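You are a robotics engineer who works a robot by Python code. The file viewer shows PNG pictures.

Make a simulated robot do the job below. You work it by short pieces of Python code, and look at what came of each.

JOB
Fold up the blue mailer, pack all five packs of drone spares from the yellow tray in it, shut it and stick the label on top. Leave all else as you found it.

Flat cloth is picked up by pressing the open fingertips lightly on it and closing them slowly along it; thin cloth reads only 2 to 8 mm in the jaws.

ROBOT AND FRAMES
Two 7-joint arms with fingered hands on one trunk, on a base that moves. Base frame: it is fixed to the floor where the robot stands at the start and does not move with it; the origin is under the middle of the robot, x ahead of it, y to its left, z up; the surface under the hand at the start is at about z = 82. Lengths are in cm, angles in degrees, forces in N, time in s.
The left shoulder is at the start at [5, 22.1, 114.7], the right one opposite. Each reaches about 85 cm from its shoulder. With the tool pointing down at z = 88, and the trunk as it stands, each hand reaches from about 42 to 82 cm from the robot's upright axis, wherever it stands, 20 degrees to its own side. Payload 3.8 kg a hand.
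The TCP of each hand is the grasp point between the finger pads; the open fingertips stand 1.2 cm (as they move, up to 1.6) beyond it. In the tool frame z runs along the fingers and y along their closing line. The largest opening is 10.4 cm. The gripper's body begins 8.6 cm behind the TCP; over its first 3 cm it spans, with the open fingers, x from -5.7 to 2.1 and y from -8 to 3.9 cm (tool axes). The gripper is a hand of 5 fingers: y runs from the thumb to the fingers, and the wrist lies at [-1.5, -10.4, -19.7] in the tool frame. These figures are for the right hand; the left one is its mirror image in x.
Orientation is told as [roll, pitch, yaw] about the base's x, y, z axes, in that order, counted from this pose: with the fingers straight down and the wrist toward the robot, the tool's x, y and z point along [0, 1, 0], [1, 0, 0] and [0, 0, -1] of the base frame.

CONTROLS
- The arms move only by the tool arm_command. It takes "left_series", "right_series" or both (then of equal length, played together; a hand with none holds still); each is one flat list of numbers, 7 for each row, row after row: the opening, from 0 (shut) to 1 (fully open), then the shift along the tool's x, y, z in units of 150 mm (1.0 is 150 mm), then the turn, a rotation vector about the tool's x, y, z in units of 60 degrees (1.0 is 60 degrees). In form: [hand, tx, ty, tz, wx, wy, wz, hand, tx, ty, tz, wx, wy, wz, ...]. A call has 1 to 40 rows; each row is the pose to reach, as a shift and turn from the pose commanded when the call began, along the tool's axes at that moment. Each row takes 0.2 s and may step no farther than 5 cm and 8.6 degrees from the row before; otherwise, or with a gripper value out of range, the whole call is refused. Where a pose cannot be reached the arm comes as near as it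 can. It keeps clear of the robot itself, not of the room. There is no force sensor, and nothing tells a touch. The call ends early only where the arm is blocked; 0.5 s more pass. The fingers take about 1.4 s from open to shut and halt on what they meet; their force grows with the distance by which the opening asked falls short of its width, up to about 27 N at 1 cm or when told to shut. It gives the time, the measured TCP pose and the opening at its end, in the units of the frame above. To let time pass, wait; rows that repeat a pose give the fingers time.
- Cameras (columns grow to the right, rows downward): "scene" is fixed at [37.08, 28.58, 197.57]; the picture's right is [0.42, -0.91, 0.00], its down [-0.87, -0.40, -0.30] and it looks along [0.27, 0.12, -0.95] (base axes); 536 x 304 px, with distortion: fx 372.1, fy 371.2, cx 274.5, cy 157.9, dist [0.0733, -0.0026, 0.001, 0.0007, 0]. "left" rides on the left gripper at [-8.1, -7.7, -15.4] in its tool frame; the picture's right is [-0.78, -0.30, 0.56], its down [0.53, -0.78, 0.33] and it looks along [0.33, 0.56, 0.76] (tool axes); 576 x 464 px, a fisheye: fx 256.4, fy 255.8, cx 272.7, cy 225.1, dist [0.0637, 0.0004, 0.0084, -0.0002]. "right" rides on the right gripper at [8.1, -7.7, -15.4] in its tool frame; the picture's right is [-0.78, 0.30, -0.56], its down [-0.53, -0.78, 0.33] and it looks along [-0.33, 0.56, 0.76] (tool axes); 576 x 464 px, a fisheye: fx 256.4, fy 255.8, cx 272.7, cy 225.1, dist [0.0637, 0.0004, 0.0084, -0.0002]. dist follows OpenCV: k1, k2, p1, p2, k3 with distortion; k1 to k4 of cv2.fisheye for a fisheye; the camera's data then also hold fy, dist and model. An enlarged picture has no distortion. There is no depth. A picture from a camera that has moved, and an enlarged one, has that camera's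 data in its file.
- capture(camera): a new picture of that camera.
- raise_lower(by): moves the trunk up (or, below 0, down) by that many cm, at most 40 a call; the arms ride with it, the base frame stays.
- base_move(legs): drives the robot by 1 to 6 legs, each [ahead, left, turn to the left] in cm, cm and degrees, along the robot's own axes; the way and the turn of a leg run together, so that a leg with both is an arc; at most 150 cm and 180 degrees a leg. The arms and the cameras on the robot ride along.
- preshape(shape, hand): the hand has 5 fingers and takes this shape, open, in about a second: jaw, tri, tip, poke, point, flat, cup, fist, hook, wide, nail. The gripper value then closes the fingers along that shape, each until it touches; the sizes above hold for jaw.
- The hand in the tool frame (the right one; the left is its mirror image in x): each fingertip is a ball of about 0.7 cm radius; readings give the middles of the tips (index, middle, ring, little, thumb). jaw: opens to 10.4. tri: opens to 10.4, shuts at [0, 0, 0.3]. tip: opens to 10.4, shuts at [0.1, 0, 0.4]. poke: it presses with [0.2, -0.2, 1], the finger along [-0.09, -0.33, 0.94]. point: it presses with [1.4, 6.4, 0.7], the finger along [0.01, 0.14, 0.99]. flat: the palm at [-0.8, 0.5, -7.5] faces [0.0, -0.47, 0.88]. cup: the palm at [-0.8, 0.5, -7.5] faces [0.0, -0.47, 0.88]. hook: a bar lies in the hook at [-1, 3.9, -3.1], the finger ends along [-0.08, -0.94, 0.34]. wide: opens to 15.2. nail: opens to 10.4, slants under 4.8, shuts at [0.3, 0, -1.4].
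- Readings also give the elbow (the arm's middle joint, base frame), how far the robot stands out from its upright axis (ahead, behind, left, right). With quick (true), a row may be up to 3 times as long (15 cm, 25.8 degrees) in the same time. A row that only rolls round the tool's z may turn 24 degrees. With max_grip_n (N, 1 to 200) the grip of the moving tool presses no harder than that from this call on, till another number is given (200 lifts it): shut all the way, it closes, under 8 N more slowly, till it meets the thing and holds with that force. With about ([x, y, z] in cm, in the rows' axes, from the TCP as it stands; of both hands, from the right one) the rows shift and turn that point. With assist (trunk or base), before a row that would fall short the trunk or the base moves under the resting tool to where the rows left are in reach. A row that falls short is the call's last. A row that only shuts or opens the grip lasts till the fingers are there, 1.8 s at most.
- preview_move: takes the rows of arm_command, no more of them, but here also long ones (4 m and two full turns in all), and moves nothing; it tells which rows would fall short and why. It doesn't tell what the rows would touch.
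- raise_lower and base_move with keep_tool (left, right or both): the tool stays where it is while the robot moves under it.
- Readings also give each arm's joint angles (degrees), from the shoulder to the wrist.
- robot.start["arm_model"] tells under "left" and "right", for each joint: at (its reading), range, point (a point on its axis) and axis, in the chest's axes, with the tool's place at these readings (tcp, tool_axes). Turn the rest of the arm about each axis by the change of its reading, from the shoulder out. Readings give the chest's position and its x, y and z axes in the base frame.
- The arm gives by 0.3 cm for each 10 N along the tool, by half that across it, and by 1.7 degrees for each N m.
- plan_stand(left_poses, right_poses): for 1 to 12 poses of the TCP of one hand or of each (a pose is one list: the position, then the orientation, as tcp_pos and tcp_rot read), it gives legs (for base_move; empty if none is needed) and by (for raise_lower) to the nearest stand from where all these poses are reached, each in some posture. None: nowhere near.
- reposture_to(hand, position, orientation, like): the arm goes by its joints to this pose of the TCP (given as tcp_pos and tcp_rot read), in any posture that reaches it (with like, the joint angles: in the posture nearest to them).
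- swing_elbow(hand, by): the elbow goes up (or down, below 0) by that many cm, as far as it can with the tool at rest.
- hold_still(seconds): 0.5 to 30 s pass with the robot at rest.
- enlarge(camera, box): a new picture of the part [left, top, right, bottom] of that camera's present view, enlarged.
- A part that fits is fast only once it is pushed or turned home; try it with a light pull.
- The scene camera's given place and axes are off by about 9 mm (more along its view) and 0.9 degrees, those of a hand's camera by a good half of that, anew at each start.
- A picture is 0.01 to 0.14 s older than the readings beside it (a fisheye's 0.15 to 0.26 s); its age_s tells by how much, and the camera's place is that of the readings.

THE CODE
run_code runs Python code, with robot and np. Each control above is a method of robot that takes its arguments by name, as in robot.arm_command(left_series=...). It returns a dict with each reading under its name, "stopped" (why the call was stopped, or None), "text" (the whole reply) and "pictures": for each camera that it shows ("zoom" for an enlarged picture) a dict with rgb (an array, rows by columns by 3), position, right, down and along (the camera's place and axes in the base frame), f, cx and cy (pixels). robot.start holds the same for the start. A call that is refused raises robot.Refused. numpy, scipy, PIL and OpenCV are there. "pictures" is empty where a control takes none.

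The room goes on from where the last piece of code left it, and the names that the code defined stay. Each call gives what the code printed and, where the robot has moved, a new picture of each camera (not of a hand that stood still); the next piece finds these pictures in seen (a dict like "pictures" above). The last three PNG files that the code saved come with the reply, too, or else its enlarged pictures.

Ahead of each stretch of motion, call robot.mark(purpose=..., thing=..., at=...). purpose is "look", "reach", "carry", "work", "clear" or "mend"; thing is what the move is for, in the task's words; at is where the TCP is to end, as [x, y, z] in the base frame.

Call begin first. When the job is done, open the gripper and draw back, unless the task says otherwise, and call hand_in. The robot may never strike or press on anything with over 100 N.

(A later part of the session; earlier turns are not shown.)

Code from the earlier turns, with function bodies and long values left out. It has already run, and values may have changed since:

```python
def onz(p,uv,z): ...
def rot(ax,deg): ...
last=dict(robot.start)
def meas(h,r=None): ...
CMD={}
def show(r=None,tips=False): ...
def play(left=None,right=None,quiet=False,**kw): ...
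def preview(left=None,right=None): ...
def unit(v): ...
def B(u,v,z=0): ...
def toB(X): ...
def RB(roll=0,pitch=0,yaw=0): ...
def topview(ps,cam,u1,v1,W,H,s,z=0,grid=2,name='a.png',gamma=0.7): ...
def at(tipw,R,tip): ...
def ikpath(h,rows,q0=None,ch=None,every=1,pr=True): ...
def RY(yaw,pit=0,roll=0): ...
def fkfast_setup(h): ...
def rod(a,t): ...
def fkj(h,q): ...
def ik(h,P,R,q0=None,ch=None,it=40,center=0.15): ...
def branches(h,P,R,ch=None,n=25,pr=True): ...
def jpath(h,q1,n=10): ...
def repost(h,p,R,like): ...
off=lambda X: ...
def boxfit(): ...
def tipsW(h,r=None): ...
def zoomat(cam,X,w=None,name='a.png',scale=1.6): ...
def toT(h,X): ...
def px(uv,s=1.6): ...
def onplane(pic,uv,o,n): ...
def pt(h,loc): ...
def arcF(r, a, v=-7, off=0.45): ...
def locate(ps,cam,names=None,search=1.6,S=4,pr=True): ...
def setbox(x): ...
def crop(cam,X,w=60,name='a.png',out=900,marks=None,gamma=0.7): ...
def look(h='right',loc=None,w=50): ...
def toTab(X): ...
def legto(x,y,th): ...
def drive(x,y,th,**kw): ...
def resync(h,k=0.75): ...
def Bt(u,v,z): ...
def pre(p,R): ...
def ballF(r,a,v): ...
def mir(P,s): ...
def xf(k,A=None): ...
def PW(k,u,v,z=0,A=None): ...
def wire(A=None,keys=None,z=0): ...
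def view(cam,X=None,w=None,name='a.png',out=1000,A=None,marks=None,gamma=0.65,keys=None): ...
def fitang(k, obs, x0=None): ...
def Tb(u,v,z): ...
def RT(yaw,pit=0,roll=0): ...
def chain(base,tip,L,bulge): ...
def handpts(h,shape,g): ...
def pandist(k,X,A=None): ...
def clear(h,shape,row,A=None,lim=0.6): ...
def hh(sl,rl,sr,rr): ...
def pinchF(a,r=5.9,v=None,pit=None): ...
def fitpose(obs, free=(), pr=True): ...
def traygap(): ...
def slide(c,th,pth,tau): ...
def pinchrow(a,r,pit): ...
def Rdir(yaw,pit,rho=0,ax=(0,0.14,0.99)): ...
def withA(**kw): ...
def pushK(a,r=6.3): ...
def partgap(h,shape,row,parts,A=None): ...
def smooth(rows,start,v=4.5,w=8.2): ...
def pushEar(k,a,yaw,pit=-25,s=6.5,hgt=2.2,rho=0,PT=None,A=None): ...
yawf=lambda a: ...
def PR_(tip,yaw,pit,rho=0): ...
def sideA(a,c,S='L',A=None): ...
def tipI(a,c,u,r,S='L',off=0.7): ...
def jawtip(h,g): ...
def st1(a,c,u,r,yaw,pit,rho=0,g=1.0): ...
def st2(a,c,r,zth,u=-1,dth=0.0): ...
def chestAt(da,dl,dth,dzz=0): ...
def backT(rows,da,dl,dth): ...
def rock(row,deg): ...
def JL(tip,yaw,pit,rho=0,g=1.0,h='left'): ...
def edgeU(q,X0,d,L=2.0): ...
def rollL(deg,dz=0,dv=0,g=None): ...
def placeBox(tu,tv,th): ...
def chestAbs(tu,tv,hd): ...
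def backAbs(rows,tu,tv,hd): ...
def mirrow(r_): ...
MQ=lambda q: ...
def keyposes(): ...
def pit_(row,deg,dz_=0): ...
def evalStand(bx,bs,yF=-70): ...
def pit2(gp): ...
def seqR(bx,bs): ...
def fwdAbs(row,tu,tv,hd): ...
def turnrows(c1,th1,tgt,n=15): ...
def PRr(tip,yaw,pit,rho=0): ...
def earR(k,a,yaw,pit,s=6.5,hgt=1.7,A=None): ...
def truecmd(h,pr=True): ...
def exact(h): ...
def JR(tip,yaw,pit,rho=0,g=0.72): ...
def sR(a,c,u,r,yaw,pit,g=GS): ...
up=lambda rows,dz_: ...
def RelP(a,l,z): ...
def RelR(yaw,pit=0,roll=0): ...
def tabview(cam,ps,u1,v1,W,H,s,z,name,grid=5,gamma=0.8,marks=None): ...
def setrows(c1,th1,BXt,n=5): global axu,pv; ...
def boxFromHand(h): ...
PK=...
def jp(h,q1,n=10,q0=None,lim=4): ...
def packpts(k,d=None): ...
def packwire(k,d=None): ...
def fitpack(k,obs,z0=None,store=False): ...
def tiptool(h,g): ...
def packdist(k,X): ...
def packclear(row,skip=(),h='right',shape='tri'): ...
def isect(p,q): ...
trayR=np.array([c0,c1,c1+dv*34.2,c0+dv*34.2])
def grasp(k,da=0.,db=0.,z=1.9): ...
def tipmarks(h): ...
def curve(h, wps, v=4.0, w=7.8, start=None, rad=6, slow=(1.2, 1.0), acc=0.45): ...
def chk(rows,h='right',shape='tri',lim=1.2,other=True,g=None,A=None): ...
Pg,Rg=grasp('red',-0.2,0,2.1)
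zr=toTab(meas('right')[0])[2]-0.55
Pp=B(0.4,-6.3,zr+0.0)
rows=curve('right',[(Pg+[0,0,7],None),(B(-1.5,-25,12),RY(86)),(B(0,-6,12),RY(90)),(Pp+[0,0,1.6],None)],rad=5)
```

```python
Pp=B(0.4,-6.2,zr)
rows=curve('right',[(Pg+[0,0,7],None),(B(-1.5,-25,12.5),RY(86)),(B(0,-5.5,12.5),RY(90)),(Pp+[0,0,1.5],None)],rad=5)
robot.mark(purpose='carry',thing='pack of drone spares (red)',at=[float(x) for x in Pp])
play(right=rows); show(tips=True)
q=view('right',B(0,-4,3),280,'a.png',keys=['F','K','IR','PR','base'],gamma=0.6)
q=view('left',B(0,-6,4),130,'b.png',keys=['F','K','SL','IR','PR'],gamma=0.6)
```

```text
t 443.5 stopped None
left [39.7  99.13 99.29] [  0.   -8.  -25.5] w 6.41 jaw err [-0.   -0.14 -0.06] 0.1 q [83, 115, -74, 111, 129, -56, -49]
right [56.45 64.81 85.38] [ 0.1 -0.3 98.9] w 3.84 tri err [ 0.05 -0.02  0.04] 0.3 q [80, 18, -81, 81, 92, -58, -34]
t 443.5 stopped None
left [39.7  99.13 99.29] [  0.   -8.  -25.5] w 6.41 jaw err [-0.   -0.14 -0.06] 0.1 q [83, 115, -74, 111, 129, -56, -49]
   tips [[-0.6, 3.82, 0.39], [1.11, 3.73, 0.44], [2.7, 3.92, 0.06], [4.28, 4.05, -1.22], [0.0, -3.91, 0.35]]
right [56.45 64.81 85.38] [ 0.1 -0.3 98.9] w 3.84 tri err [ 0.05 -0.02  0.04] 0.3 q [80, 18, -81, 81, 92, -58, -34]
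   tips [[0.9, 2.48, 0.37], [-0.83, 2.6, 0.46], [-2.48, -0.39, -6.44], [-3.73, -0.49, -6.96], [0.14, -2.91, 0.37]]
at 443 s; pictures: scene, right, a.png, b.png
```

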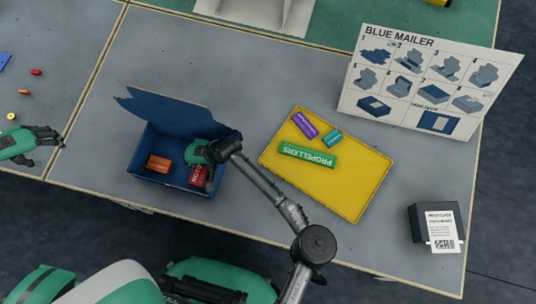

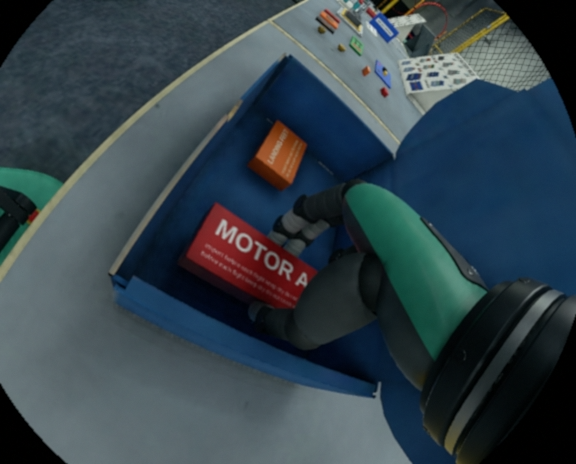

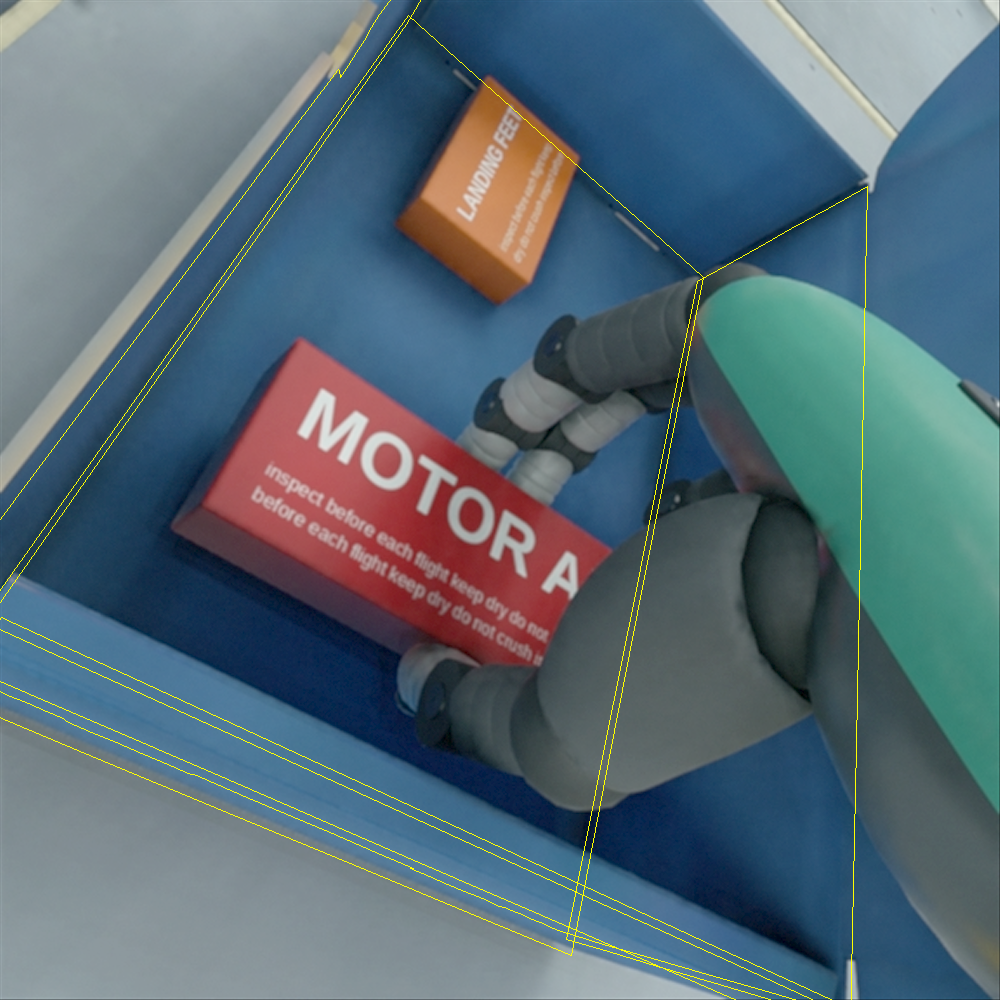

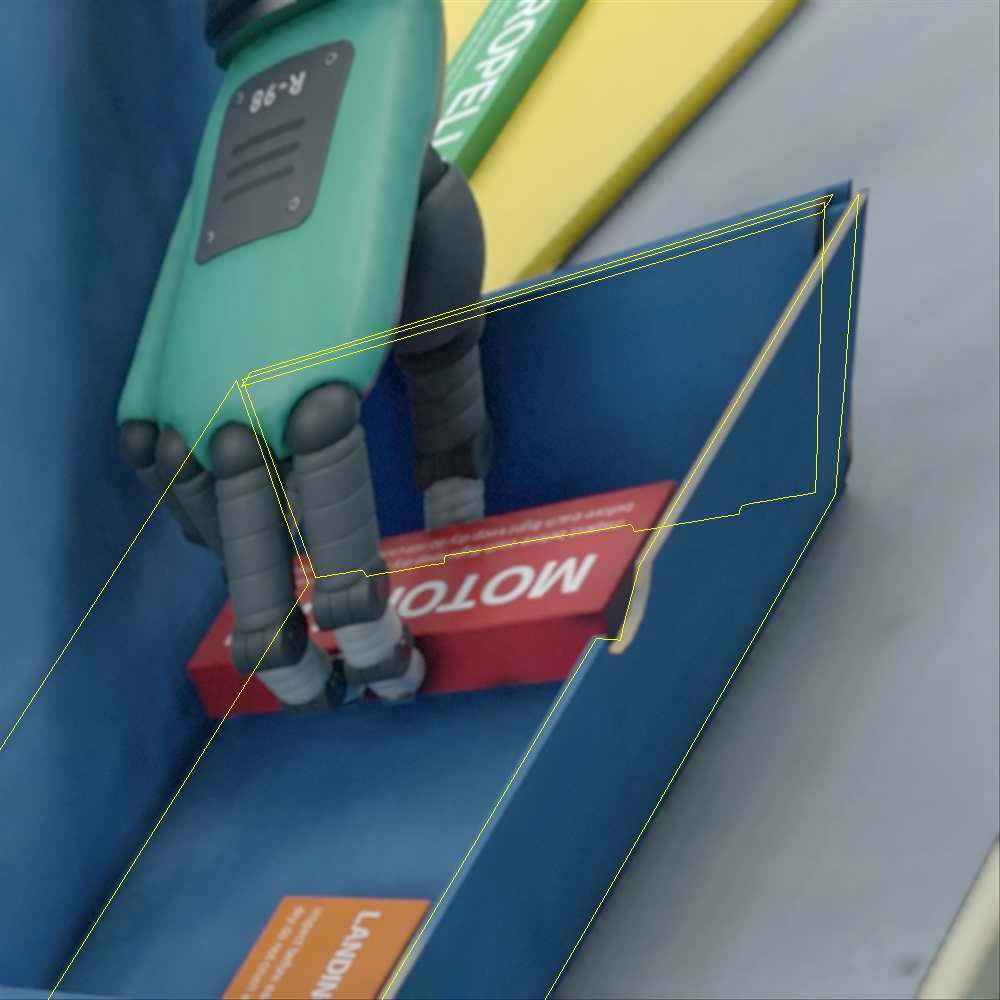

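```python
Pp=B(0.4,-6.2,zr-0.05)
robot.mark(purpose='carry',thing='pack of drone spares (red)',at=[float(x) for x in Pp])
play(right=[[Pp+[0,0,0.7],RY(90),0],[Pp+[0,0,0.2],RY(90),0],[Pp,RY(90),0],[Pp,RY(90),0.52]])
d=PK['purple']; print(((trayR[1:3]-d['c'])@rot('z',d['yaw'])[:2,:2]).round(2),d['W']/2)
a=(trayR[1:3]-d['c'])@rot('z',d['yaw'])[:2,:2]; pa=np.polyfit(a[:,1],a[:,0],1); print([round(np.polyval(pa,b)-d['W']/2,2) for b in (0.9,0,-0.9)])
Pg,Rg=grasp('purple',-0.1,-0.7,1.75)
rows=curve('right',[(B(-0.3,-5.7,12),RY(90),0.52),(B(-2,-24,12.5),RY(45),0.5),(Tb(27,-47,11),RT(-10),0.5),(Pg+[0,0,7.5],Rg,0.5),(Pg+[0,0,2.0],Rg,0.5)],rad=5)
chk(rows,lim=4)
```

```text
t 445.6 stopped None
left [39.68 99.14 99.3 ] [  0.   -8.  -25.5] w 6.41 jaw err [-0.02 -0.13 -0.05] 0.1 q [83, 115, -74, 111, 129, -56, -49]
right [56.49 64.77 83.85] [ 0.  -0.3 98.9] w 5.4 tri err [ 0.09 -0.06  0.06] 0.3 q [79, 18, -81, 80, 92, -57, -35]
[[  2.76   6.95]
 [ 13.59 -25.49]] 1.9511830112029898
[np.float64(2.83), np.float64(3.13), np.float64(3.43)]
0 [ 0.3 -6.1  3. ] 0.52 K:lit1 3.1 K:lit2 3.2 K:lit3 3.5 K:litT 3.7 K:palm 3.9 lid:lit1 2.4 lid:lit2 3.2 lid:lit3 3.5 lid:litT 3.5 lid:palm 2.1 lid:ring1 4.0 lid:wrist 3.0 tuck:wrist 3.8 eFR:th1 1.6 eFR:th2 1.1 eFR:th3 1.2 eFR:thT 2.2 eKR:th1 1.8 eKR:th2 0.9 eKR:th3 1.0 eKR:thT 2.1 SR:th1 1.1 SR:th2 1.2 SR:th3 1.3 SR:thT 2.4 PR:th1 0.6 PR:th2 0.7 PR:th3 2.1 IR:th1 0.6 IR:th2 0.6 IR:th3 0.7 IR:thT 1.9 DR:palm 2.9 DR:wrist 2.1 
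1 [ 0.1 -6.   5.2] 0.52 K:lit1 4.0 lid:lit1 2.6 lid:lit2 3.4 lid:lit3 3.7 lid:litT 3.7 lid:palm 2.3 lid:wrist 3.2 tuck:wrist 3.5 eFR:th1 3.3 eFR:th2 1.4 eFR:th3 1.4 eFR:thT 2.3 eKR:th1 3.6 eKR:th2 1.4 eKR:th3 1.4 eKR:thT 2.2 SR:th1 2.5 SR:th2 1.4 SR:th3 1.4 SR:thT 2.6 PR:th1 2.1 PR:th2 0.8 PR:th3 0.9 PR:thT 3.1 IR:th1 2.1 IR:th2 0.8 IR:th3 0.8 IR:thT 2.0 DR:palm 3.1 DR:wrist 2.6 
2 [-0.1 -6.   8.7] 0.52 lid:lit1 2.9 lid:lit2 3.7 lid:palm 2.6 lid:wrist 3.6 tuck:palm 3.9 tuck:wrist 3.7 eFR:th2 3.7 eFR:th3 3.2 eFR:thT 2.9 eKR:th3 3.4 eKR:thT 3.1 SR:th2 2.8 SR:th3 2.6 SR:thT 2.7 PR:th2 2.5 PR:th3 2.1 PR:thT 2.1 IR:th2 2.5 IR:th3 2.1 IR:thT 2.1 DR:palm 3.4 DR:wrist 3.6 
3 [-0.4 -7.6 11.3] 0.52 lid:lit1 3.2 lid:palm 2.9 tuck:palm 3.7 eFR:thT 3.9 SR:th3 3.7 SR:thT 3.0 PR:th3 3.5 PR:thT 2.7 IR:th3 3.5 IR:thT 2.7 DR:palm 3.7 
4 [ -0.7 -10.1  12.1] 0.52 lid:lit1 3.2 lid:palm 3.0 tuck:palm 3.8 SR:thT 3.3 PR:thT 3.3 IR:thT 3.5 DR:palm 3.6 
5 [ -1.  -13.1  12.2] 0.51 lid:lit1 3.3 lid:palm 3.2 PR:midT 3.7 IR:midT 3.7 DR:lit1 3.3 DR:palm 3.2 
6 [ -1.3 -16.1  12.3] 0.51 SR:idxT 3.4 SR:midT 3.4 PR:idxT 3.4 PR:midT 3.4 IR:idxT 3.4 IR:midT 3.5 DR:lit1 3.5 DR:palm 3.4 
7 [ -1.6 -19.3  12.4] 0.51 DR:lit1 3.9 DR:palm 4.0 
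8 [ -1.4 -22.1  12.4] 0.50  
9 [ -0.5 -24.3  12.3] 0.50  
10 [  0.7 -26.   12.2] 0.50  
11 [  2.4 -27.5  12. ] 0.50  
12 [  4.2 -28.9  11.8] 0.50  
13 [  6.  -30.4  11.6] 0.50  
14 [  7.8 -31.8  11.4] 0.50  
15 [  9.7 -32.9  11.1] 0.50  
16 [ 12.  -33.8  10.8] 0.50  
17 [ 15.2 -34.2  10.3] 0.50  
18 [ 18.5 -34.2   9.7] 0.50  
19 [ 21.3 -34.1   8.7] 0.50  
20 [ 22.6 -34.1   6.4] 0.50  
21 [ 22.7 -34.1   4.6] 0.50  
22 [ 22.7 -34.1   3.5] 0.50  
right max err 0.00 end q [84, 19, -77, 53, 38, -76, 74] elbow [ 46.4   24.42 107.46]
at 446 s; pictures: scene, right
```

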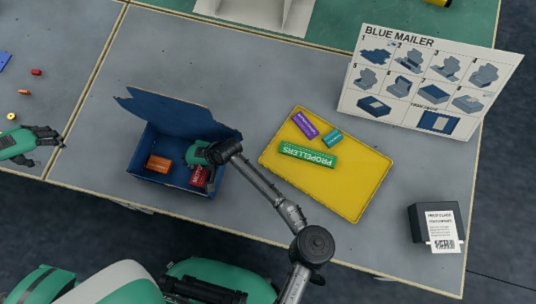

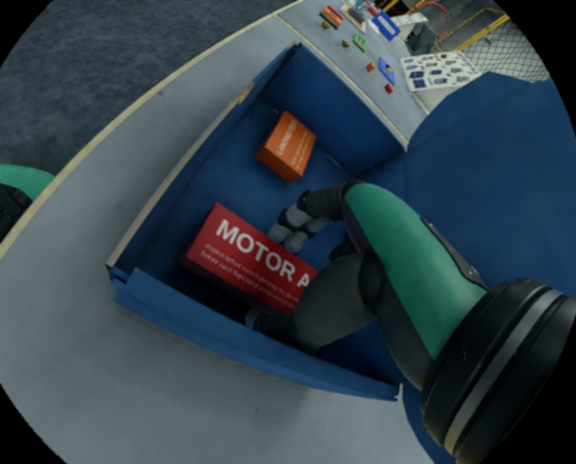

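```python
Pg,Rg=grasp('purple',0.0,0.0,1.75)
rows=curve('right',[(B(-0.3,-5.7,12),RY(90),0.52),(B(-2,-24,12.5),RY(45),0.52),(Tb(27,-47.5,11),RT(-10),0.52),(Pg+[0,0,7.5],Rg,0.52),(Pg+[0,0,1.7],Rg,0.52)],rad=5)
robot.mark(purpose='reach',thing='pack of drone spares (purple)',at=[float(x) for x in Pg])
play(right=rows); show(tips=True)
qa_=view('right',Pg,150,'a.png',keys=[],marks=packwire('purple')+tipmarks('right'),gamma=0.8)
qc_=view('scene',B(0,0,3),90,'c.png',keys=['base','F'],gamma=0.7)
```

```text
t 450.6 stopped None
left [39.68 99.16 99.27] [  0.   -8.  -25.5] w 6.41 jaw err [-0.02 -0.11 -0.08] 0.1 q [83, 115, -74, 111, 129, -56, -49]
right [83.13 41.09 85.46] [ -0.3   0.2 -26.7] w 5.38 tri err [-0.02 -0.15 -0.07] 0.4 q [87, 17, -84, 49, 44, -73, 75]
t 450.6 stopped None
left [39.68 99.16 99.27] [  0.   -8.  -25.5] w 6.41 jaw err [-0.02 -0.11 -0.08] 0.1 q [83, 115, -74, 111, 129, -56, -49]
   tips [[-0.6, 3.82, 0.39], [1.11, 3.73, 0.44], [2.7, 3.92, 0.06], [4.28, 4.05, -1.22], [0.0, -3.91, 0.35]]
right [83.13 41.09 85.46] [ -0.3   0.2 -26.7] w 5.38 tri err [-0.02 -0.15 -0.07] 0.4 q [87, 17, -84, 49, 44, -73, 75]
   tips [[0.78, 3.35, 0.38], [-0.85, 3.4, 0.4], [-2.53, -0.71, -5.59], [-3.61, -0.81, -6.22], [-0.03, -3.51, 0.34]]
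at 451 s; pictures: scene, right, a.png, c.png
```

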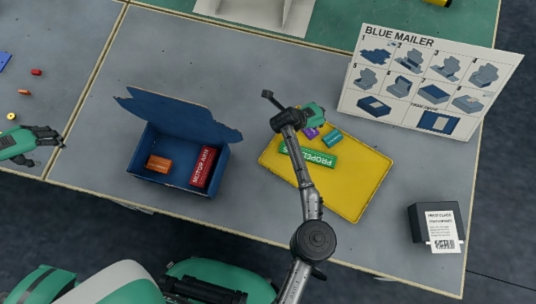

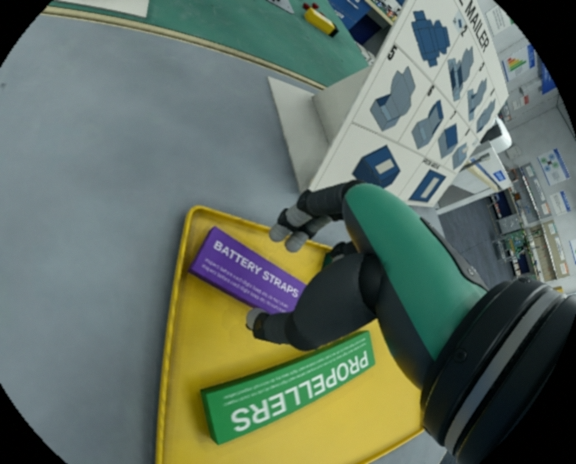

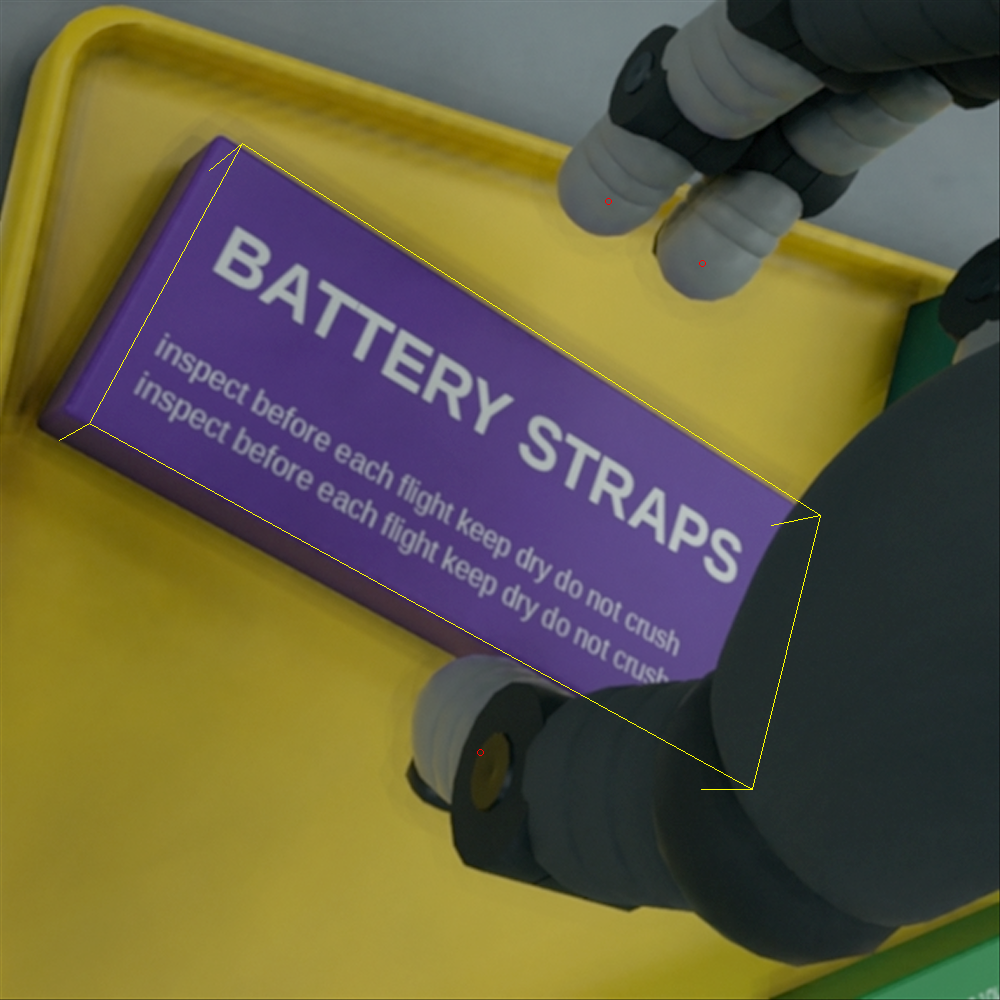

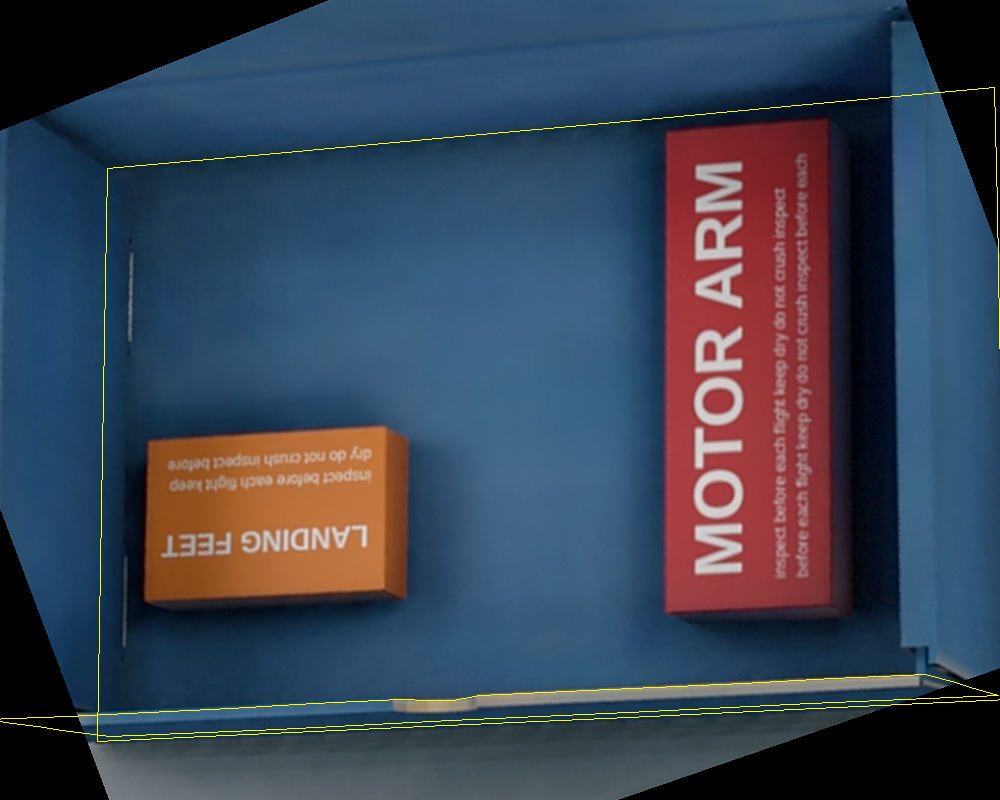

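```python
print('orange',toB(onz(qc_,[(148,440),(385,427),(385,588),(146,600)],82.35+1.65)).round(1).tolist())
print('red',toB(onz(qc_,[(667,131),(828,120),(828,606),(666,612)],82.35+2.0)).round(1).tolist())
Pg,Rg=grasp('purple',-0.05,0.3,1.72)
robot.mark(purpose='reach',thing='pack of drone spares (purple)',at=[float(x) for x in Pg])
play(right=[[Pg+[0,0,0.8],Rg,0.52],[Pg+[0,0,0.25],Rg,0.52],[Pg,Rg,0.52],[Pg,Rg,0.0]],max_grip_n=9); show(tips=True)
zr=toTab(meas('right')[0])[2]-0.55; print('tcp over pack bottom',zr)
qa_=view('right',Pg,150,'a.png',keys=[],marks=packwire('purple')+tipmarks('right'),gamma=0.8)
```

```text
orange [[-0.1, 10.7, 1.7], [-0.2, 3.7, 1.7], [-4.6, 3.7, 1.7], [-4.6, 10.7, 1.7]]
red [[7.2, -4.4, 2.0], [7.1, -8.8, 2.0], [-5.8, -8.6, 2.0], [-5.7, -4.2, 2.0]]
t 453.2 stopped None
left [39.69 99.13 99.3 ] [  0.   -8.  -25.5] w 6.41 jaw err [-0.01 -0.14 -0.05] 0.1 q [83, 115, -74, 111, 129, -56, -49]
right [83.21 41.43 83.75] [ -0.2   0.2 -26.7] w 3.48 tri err [-0.03 -0.1  -0.05] 0.3 q [85, 16, -84, 46, 43, -71, 75]
t 453.2 stopped None
left [39.69 99.13 99.3 ] [  0.   -8.  -25.5] w 6.41 jaw err [-0.01 -0.14 -0.05] 0.1 q [83, 115, -74, 111, 129, -56, -49]
   tips [[-0.6, 3.82, 0.39], [1.11, 3.73, 0.44], [2.7, 3.92, 0.06], [4.28, 4.05, -1.22], [0.0, -3.91, 0.35]]
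right [83.21 41.43 83.75] [ -0.2   0.2 -26.7] w 3.48 tri err [-0.03 -0.1  -0.05] 0.3 q [85, 16, -84, 46, 43, -71, 75]
   tips [[0.76, 2.35, 0.42], [-0.86, 2.41, 0.34], [-2.42, -0.67, -6.15], [-3.62, -0.77, -6.68], [0.02, -2.65, 0.3]]
tcp over pack bottom 1.121622243302878
at 453 s; pictures: scene, right, a.png
```

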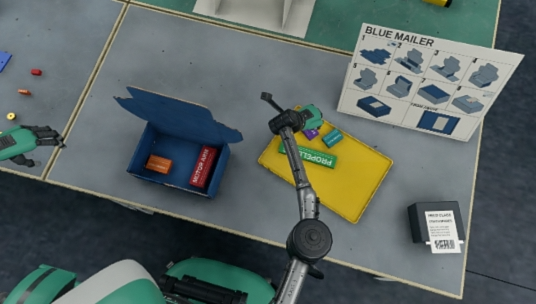

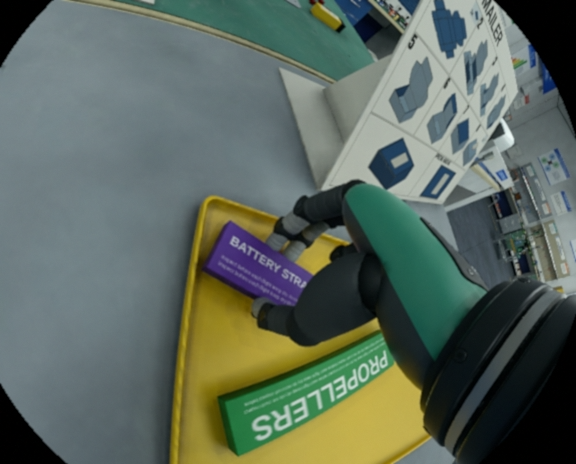

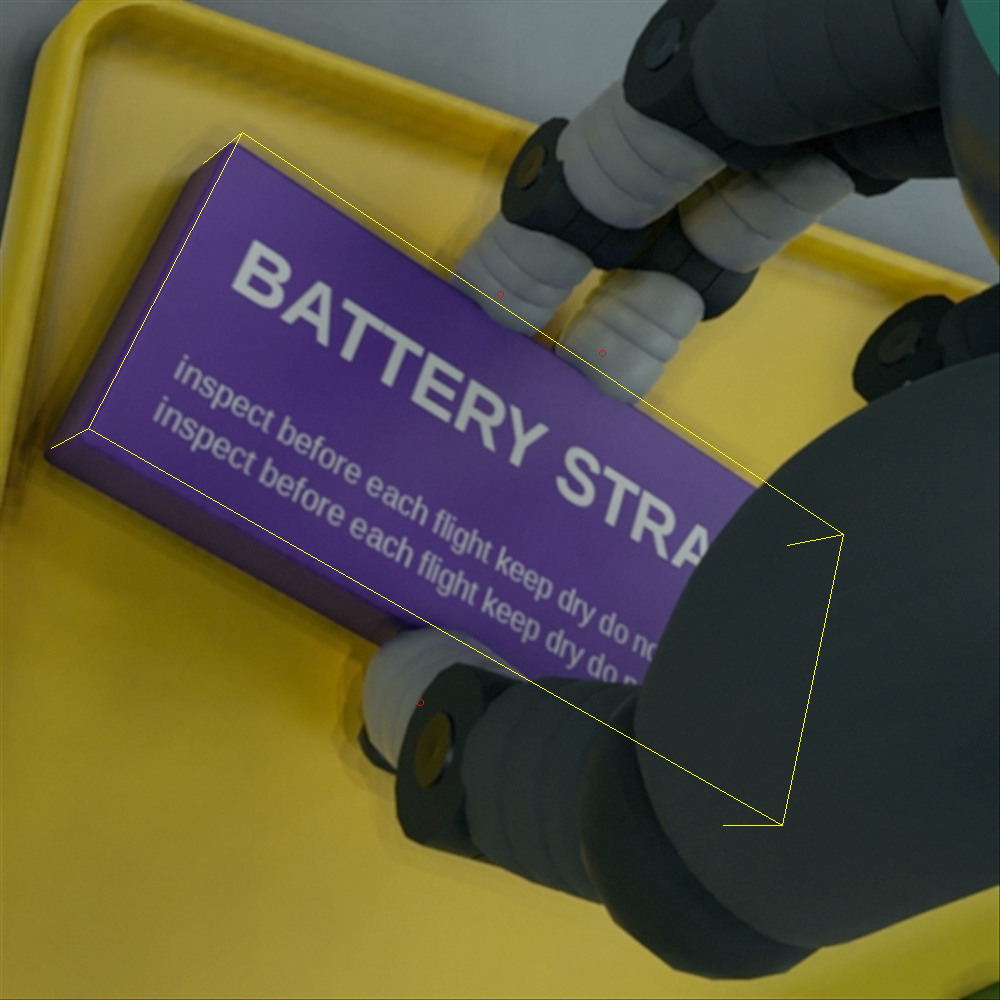

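```python
p,R_=meas('right')
for x in (1.5,1.8): print(((onplane(qa_,[(665,45),(532,170)],p+R_[:,0]*x,R_[:,0])-p)@R_).round(2))
Pp=B(2.3,1.25,zr+0.05)
rows=curve('right',[(Pg+[0,0,8],None),(Tb(26,-48,11),RT(-15)),(B(-1,-23,12),RY(0)),(B(0.8,1.2,12),RY(0)),(Pp+[0,0,2.0],None)],rad=5,slow=(0.8,1.0))
chk(rows,lim=3,g=0.36)
```

```text
[[ 1.5   4.27 -2.94]
 [ 1.5   3.35 -0.76]]
[[ 1.8   3.74 -3.49]
 [ 1.8   2.87 -1.4 ]]
0 [ 23.3 -33.3   2.5] 0.00  
1 [ 23.3 -33.3   4.2] 0.00  
2 [ 23.  -33.4   6.7] 0.00  
3 [ 20.8 -33.7   9.4] 0.00  
4 [ 16.9 -34.3  10.2] 0.00  
5 [ 13.  -34.7  10.6] 0.00  
6 [  9.3 -33.7  11.1] 0.00  
7 [  6.3 -31.2  11.3] 0.00  
8 [  3.6 -28.2  11.6] 0.00  
9 [  1.1 -25.1  11.8] 0.00  
10 [ -0.4 -21.5  12. ] 0.00  
11 [ -0.6 -17.6  12. ] 0.00  
12 [ -0.3 -13.5  12. ] 0.00  
13 [-0.  -9.6 12. ] 0.00 lid:idx1 3.0 lid:mid1 2.8 lid:mid2 2.8 DR:mid1 2.9 DR:mid2 3.0 
14 [ 0.3 -5.7 12. ] 0.00 lid:idx1 2.7 lid:idx2 2.8 lid:mid1 2.5 lid:mid2 2.6 
15 [ 0.6 -1.7 11.7] 0.00 lid:idx1 2.4 lid:idx2 2.4 lid:idx3 2.9 lid:mid1 2.2 lid:mid2 2.2 lid:mid3 2.7 
16 [1.3 0.9 9.1] 0.00 lid:idx1 1.6 lid:idx2 1.7 lid:idx3 2.2 lid:mid1 1.4 lid:mid2 1.5 lid:mid3 2.0 lid:palm 3.0 
17 [1.8 1.2 6.2] 0.00 K:idx1 2.1 K:idx2 1.6 K:idx3 1.6 K:mid1 1.9 K:mid2 1.4 K:mid3 1.4 lid:idx1 1.1 lid:idx2 1.1 lid:idx3 1.6 lid:lit1 3.0 lid:mid1 0.9 lid:mid2 0.9 lid:mid3 1.5 lid:palm 2.4 lid:ring1 2.5 lid:ring2 2.9 
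18 [2.1 1.2 4.3] 0.00 K:idx1 0.7 K:idx2 0.8 K:idx3 1.2 K:idxT 2.7 K:mid1 0.5 K:mid2 0.6 K:mid3 1.1 K:midT 2.7 K:ring1 2.5 K:ring2 2.5 lid:idx1 0.7 lid:idx2 0.7 lid:idx3 2.0 lid:lit1 2.6 lid:mid1 0.5 lid:mid2 0.5 lid:mid3 2.0 lid:palm 2.0 lid:ring1 2.1 lid:ring2 2.5 
19 [2.3 1.3 3.2] 0.00 K:idx1 0.5 K:idx2 0.5 K:idx3 1.0 K:idxT 2.5 K:lit1 2.8 K:lit2 2.8 K:mid1 0.3 K:mid2 0.3 K:mid3 0.9 K:midT 2.5 K:ring1 2.1 K:ring2 2.3 lid:idx1 0.6 lid:idx2 0.7 lid:idx3 2.7 lid:lit1 2.4 lid:lit2 2.8 lid:mid1 0.5 lid:mid2 0.5 lid:mid3 2.8 lid:palm 1.8 lid:ring1 1.9 lid:ring2 2.3 
right max err 0.00 end q [85, -6, -91, 75, 40, -83, 85] elbow [ 44.6   36.65 107.64]
at 453 s; pictures: none, as the robot has not moved
```

```python
robot.mark(purpose='carry',thing='pack of drone spares (purple)',at=[float(x) for x in Pp])
play(right=rows); show(tips=True)
q=view('right',B(1,2,2),220,'a.png',keys=['F','K','base'],gamma=0.6)
q=view('left',B(2,0,4),130,'b.png',keys=[],gamma=0.6)
```

```text
t 457.6 stopped None
left [39.68 99.14 99.29] [  0.   -8.  -25.5] w 6.41 jaw err [-0.02 -0.13 -0.06] 0.1 q [83, 115, -74, 111, 129, -56, -49]
right [57.1  72.69 85.61] [0.  0.  8.5] w 3.43 tri err [-0.03  0.21  0.09] 0.3 q [85, -6, -91, 75, 40, -83, 85]
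t 457.6 stopped None
left [39.68 99.14 99.29] [  0.   -8.  -25.5] w 6.41 jaw err [-0.02 -0.13 -0.06] 0.1 q [83, 115, -74, 111, 129, -56, -49]
   tips [[-0.6, 3.82, 0.39], [1.11, 3.73, 0.44], [2.7, 3.92, 0.06], [4.28, 4.05, -1.22], [0.0, -3.91, 0.35]]
right [57.1  72.69 85.61] [0.  0.  8.5] w 3.43 tri err [-0.03  0.21  0.09] 0.3 q [85, -6, -91, 75, 40, -83, 85]
   tips [[0.77, 2.29, 0.36], [-0.86, 2.41, 0.34], [-2.42, -0.58, -6.45], [-3.68, -0.45, -7.06], [0.02, -2.65, 0.3]]
at 458 s; pictures: scene, right, a.png, b.png
```

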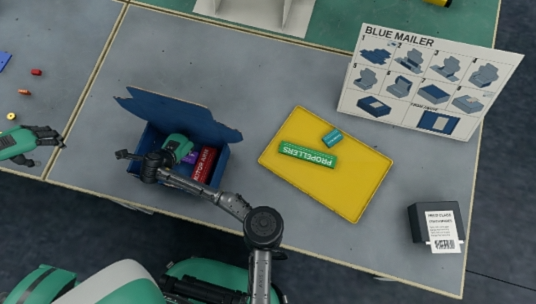

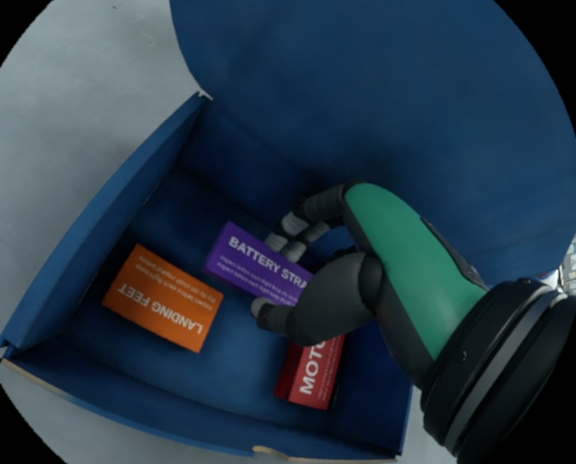

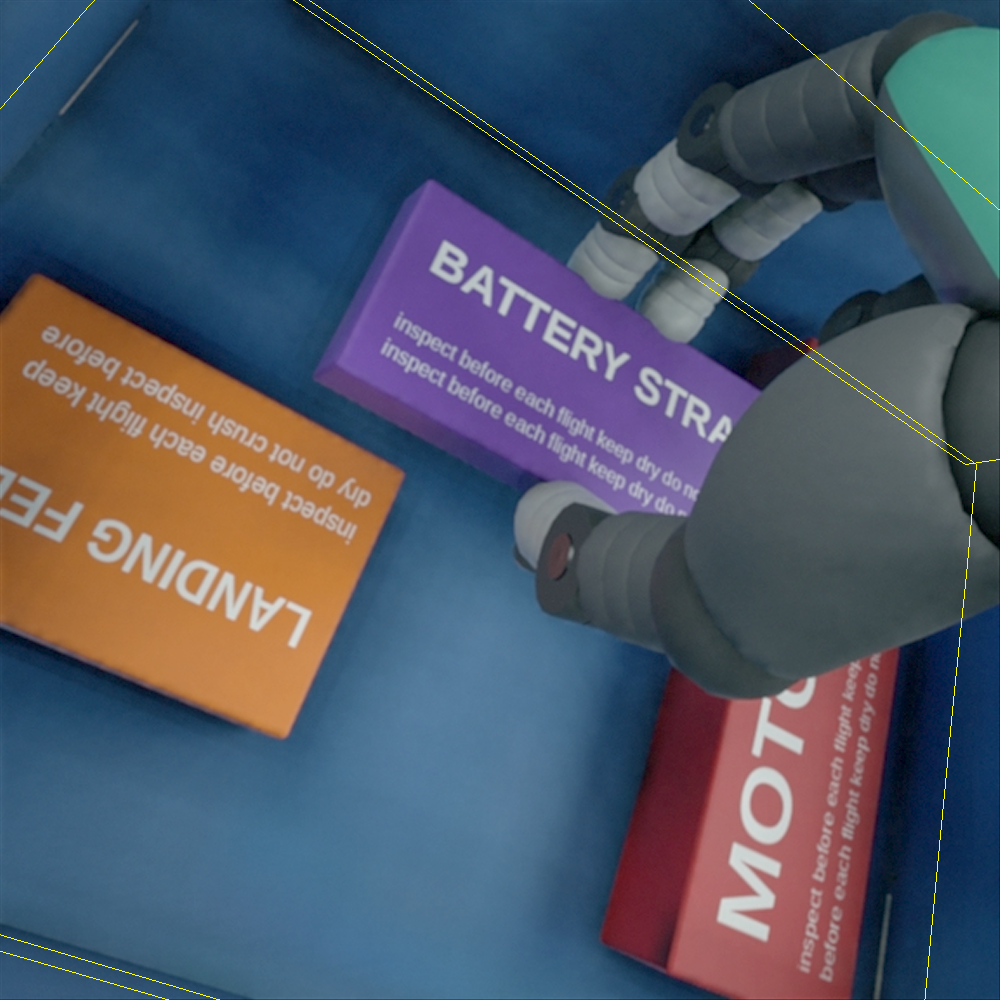

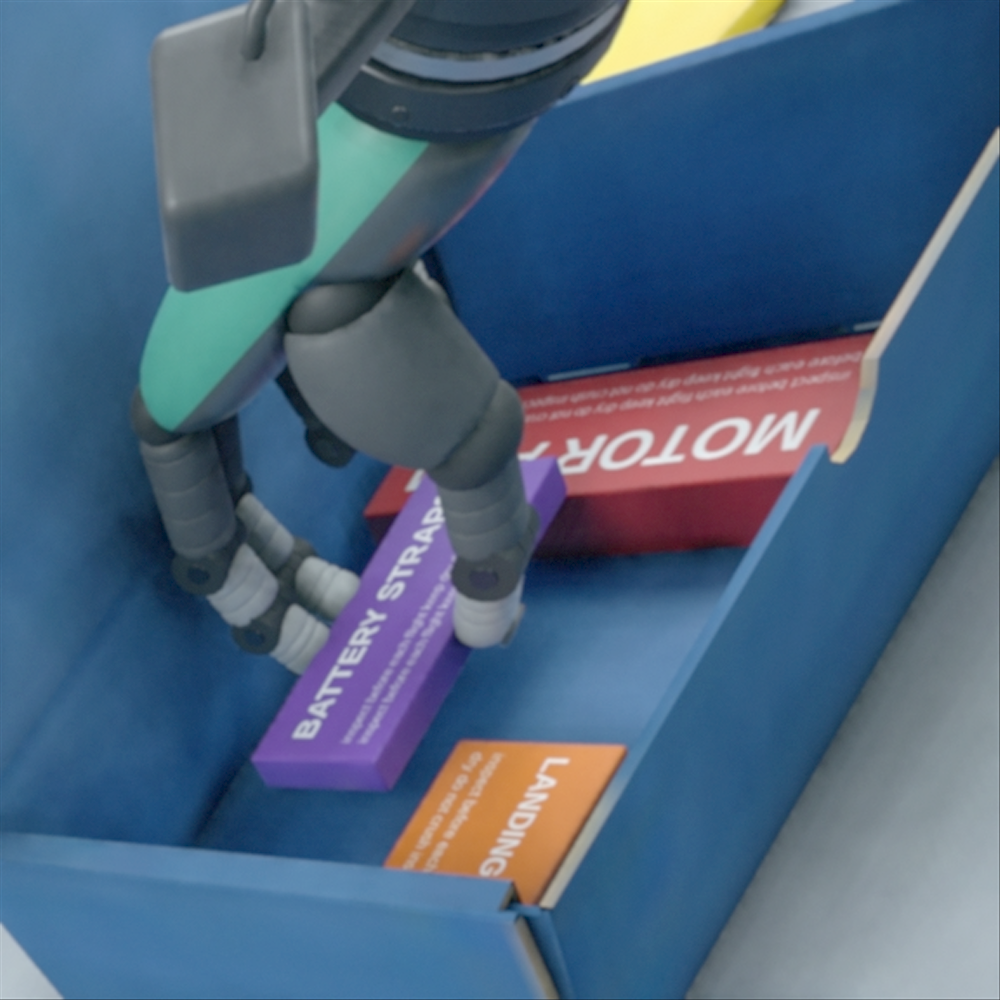

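```python
Pp=B(2.4,1.25,zr+0.03)
robot.mark(purpose='carry',thing='pack of drone spares (purple)',at=[float(x) for x in Pp])
play(right=[[Pp+[0,0,1.05],RY(0),0],[Pp+[0,0,0.3],RY(0),0],[Pp,RY(0),0],[Pp,RY(0),0.47]])
q=view('left',B(2,0,3),110,'b.png',keys=[],gamma=0.6)
Pg,Rg=grasp('teal',0.0,0.1,1.9)
rows=curve('right',[(B(1.5,1.25,12),RY(0),0.47),(B(-1.5,-23,12.5),RY(20),0.52),(Tb(29,-52,11),RT(45),0.52),(Pg+[0,0,7.5],Rg,0.52),(Pg+[0,0,1.9],Rg,0.52)],rad=5)
chk(rows,lim=1.5)
```

```text
t 459.6 stopped None
left [39.67 99.13 99.3 ] [  0.   -8.  -25.5] w 6.41 jaw err [-0.03 -0.14 -0.05] 0.1 q [83, 115, -74, 111, 129, -56, -49]
right [57.24 72.57 83.53] [ 0.  -0.1  8.5] w 5.06 tri err [0.01 0.07 0.03] 0.3 q [83, -6, -92, 74, 38, -81, 86]
0 [2.3 1.3 2.7] 0.47 K:idx1 0.2 K:idx2 0.2 K:idx3 0.5 K:mid1 -0.0 K:mid2 0.0 K:mid3 0.4 lid:idx1 0.6 lid:idx2 0.6 lid:mid1 0.4 lid:mid2 0.5 
1 [2.1 1.2 5.1] 0.47 K:idx1 0.9 K:idx2 0.6 K:idx3 0.8 K:mid1 0.7 K:mid2 0.5 K:mid3 0.7 lid:idx1 0.4 lid:idx2 0.5 lid:idx3 1.1 lid:mid1 0.2 lid:mid2 0.3 lid:mid3 1.1 
2 [1.8 1.1 8.6] 0.47 lid:idx1 0.8 lid:idx2 0.9 lid:idx3 1.2 lid:mid1 0.6 lid:mid2 0.7 lid:mid3 1.0 
3 [ 1.2 -1.2 11.6] 0.47 lid:idx1 1.5 lid:mid1 1.2 lid:mid2 1.3 
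4 [ 0.7 -5.  12.1] 0.48  
5 [ 0.3 -8.8 12.2] 0.49  
6 [ -0.2 -12.8  12.3] 0.50  
7 [ -0.7 -16.7  12.4] 0.51  
8 [ -0.9 -20.5  12.4] 0.52  
9 [  0.2 -24.3  12.3] 0.52  
10 [  2.5 -27.5  12.1] 0.52  
11 [  5.1 -30.3  11.8] 0.52  
12 [  7.7 -33.3  11.6] 0.52  
13 [ 10.3 -36.2  11.3] 0.52  
14 [ 13.2 -38.8  10.9] 0.52  
15 [ 16.5 -40.9  10.2] 0.52  
16 [ 19.7 -42.4   9. ] 0.52  
17 [ 21.1 -43.1   6.5] 0.52  
18 [ 21.2 -43.1   4.6] 0.52  
19 [ 21.2 -43.1   3.5] 0.52  
right max err 0.00 end q [81, 23, -46, 24, 82, -70, -64] elbow [ 46.14  21.55 107.99]
at 460 s; pictures: scene, right, b.png
```

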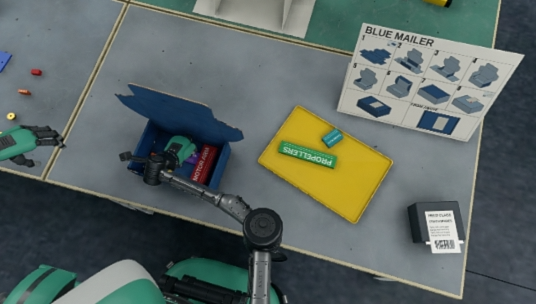

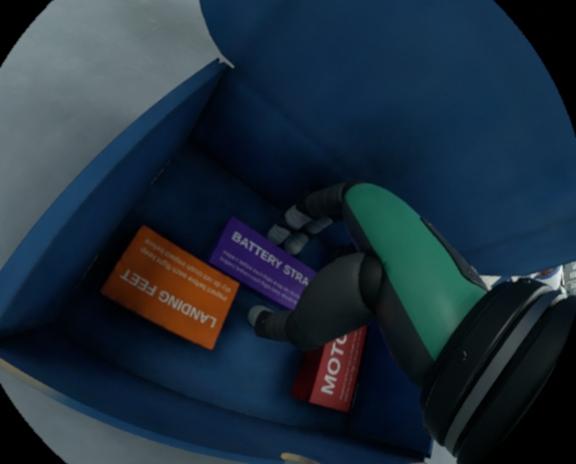

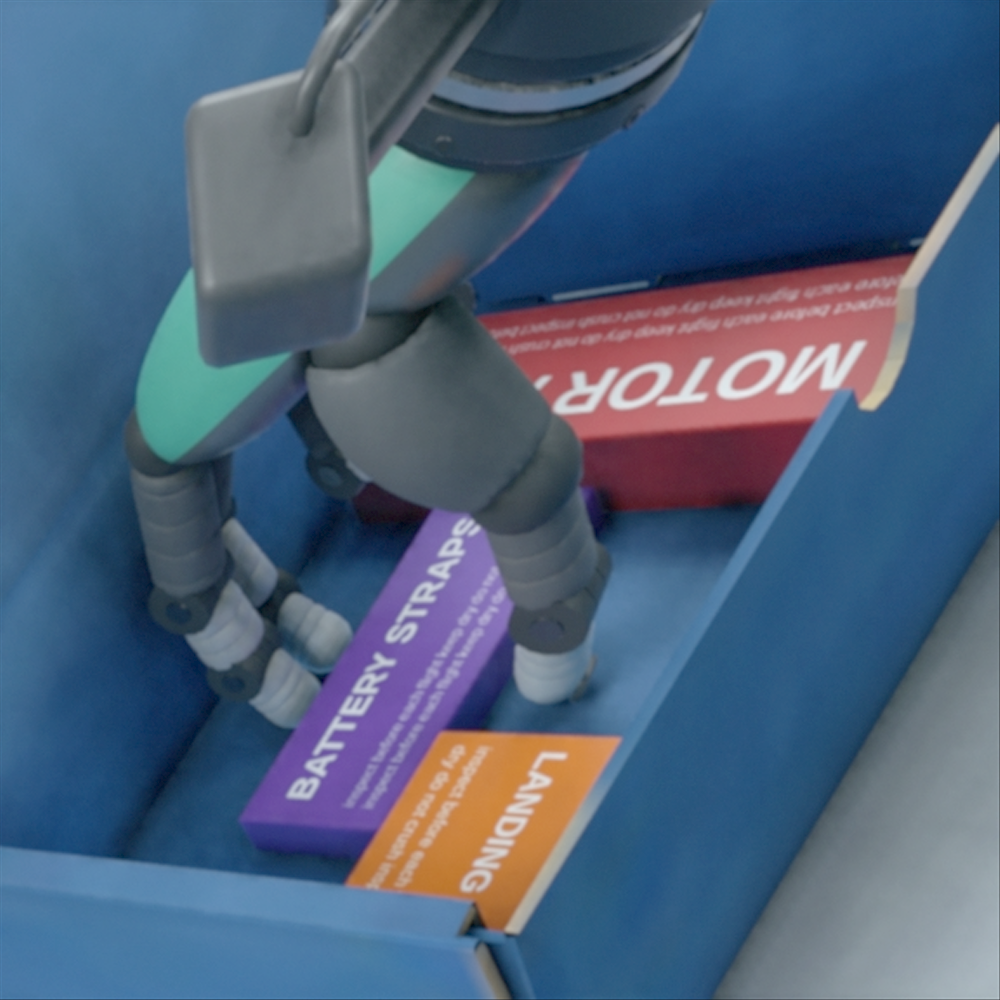

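```python
rows[0][0]=CMD['right'][0]+[0,0,1.5]
preview(right=rows+[[Pg,Rg,0.52]])
robot.mark(purpose='reach',thing='pack of drone spares (teal)',at=[float(x) for x in Pg])
play(right=rows); show(tips=True)
qa_=view('right',Pg,150,'a.png',keys=[],marks=packwire('teal')+packwire('green')+tipmarks('right'),gamma=0.8)
qc_=view('scene',B(0,0,3),90,'c.png',keys=['base','F'],gamma=0.7)
```

```text
every row is in reach
right fingertips at the last pose, as now bent (base frame): [[83.4, 34.7, 83.6], [85.0, 34.1, 83.5], [84.5, 29.7, 89.7], [85.5, 29.1, 90.2], [81.1, 28.6, 83.6]]
t 464.0 stopped None
left [39.7  99.14 99.29] [  0.   -8.  -25.5] w 6.41 jaw err [-0.   -0.13 -0.06] 0.1 q [83, 115, -74, 111, 129, -56, -49]
right [82.7  31.56 85.92] [ 0.2  0.1 61.6] w 5.33 tri err [0.09 0.02 0.04] 0.2 q [85, 24, -66, 22, 102, -67, -64]
t 464.0 stopped None
left [39.7  99.14 99.29] [  0.   -8.  -25.5] w 6.41 jaw err [-0.   -0.13 -0.06] 0.1 q [83, 115, -74, 111, 129, -56, -49]
   tips [[-0.6, 3.82, 0.39], [1.11, 3.73, 0.44], [2.7, 3.92, 0.06], [4.28, 4.05, -1.22], [0.0, -3.91, 0.35]]
right [82.7  31.56 85.92] [ 0.2  0.1 61.6] w 5.33 tri err [0.09 0.02 0.04] 0.2 q [85, 24, -66, 22, 102, -67, -64]
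   tips [[0.77, 3.49, 0.44], [-0.82, 3.43, 0.39], [-2.52, -0.73, -5.6], [-3.78, -0.88, -6.14], [-0.01, -3.52, 0.3]]
at 464 s; pictures: scene, right, a.png, c.png
```

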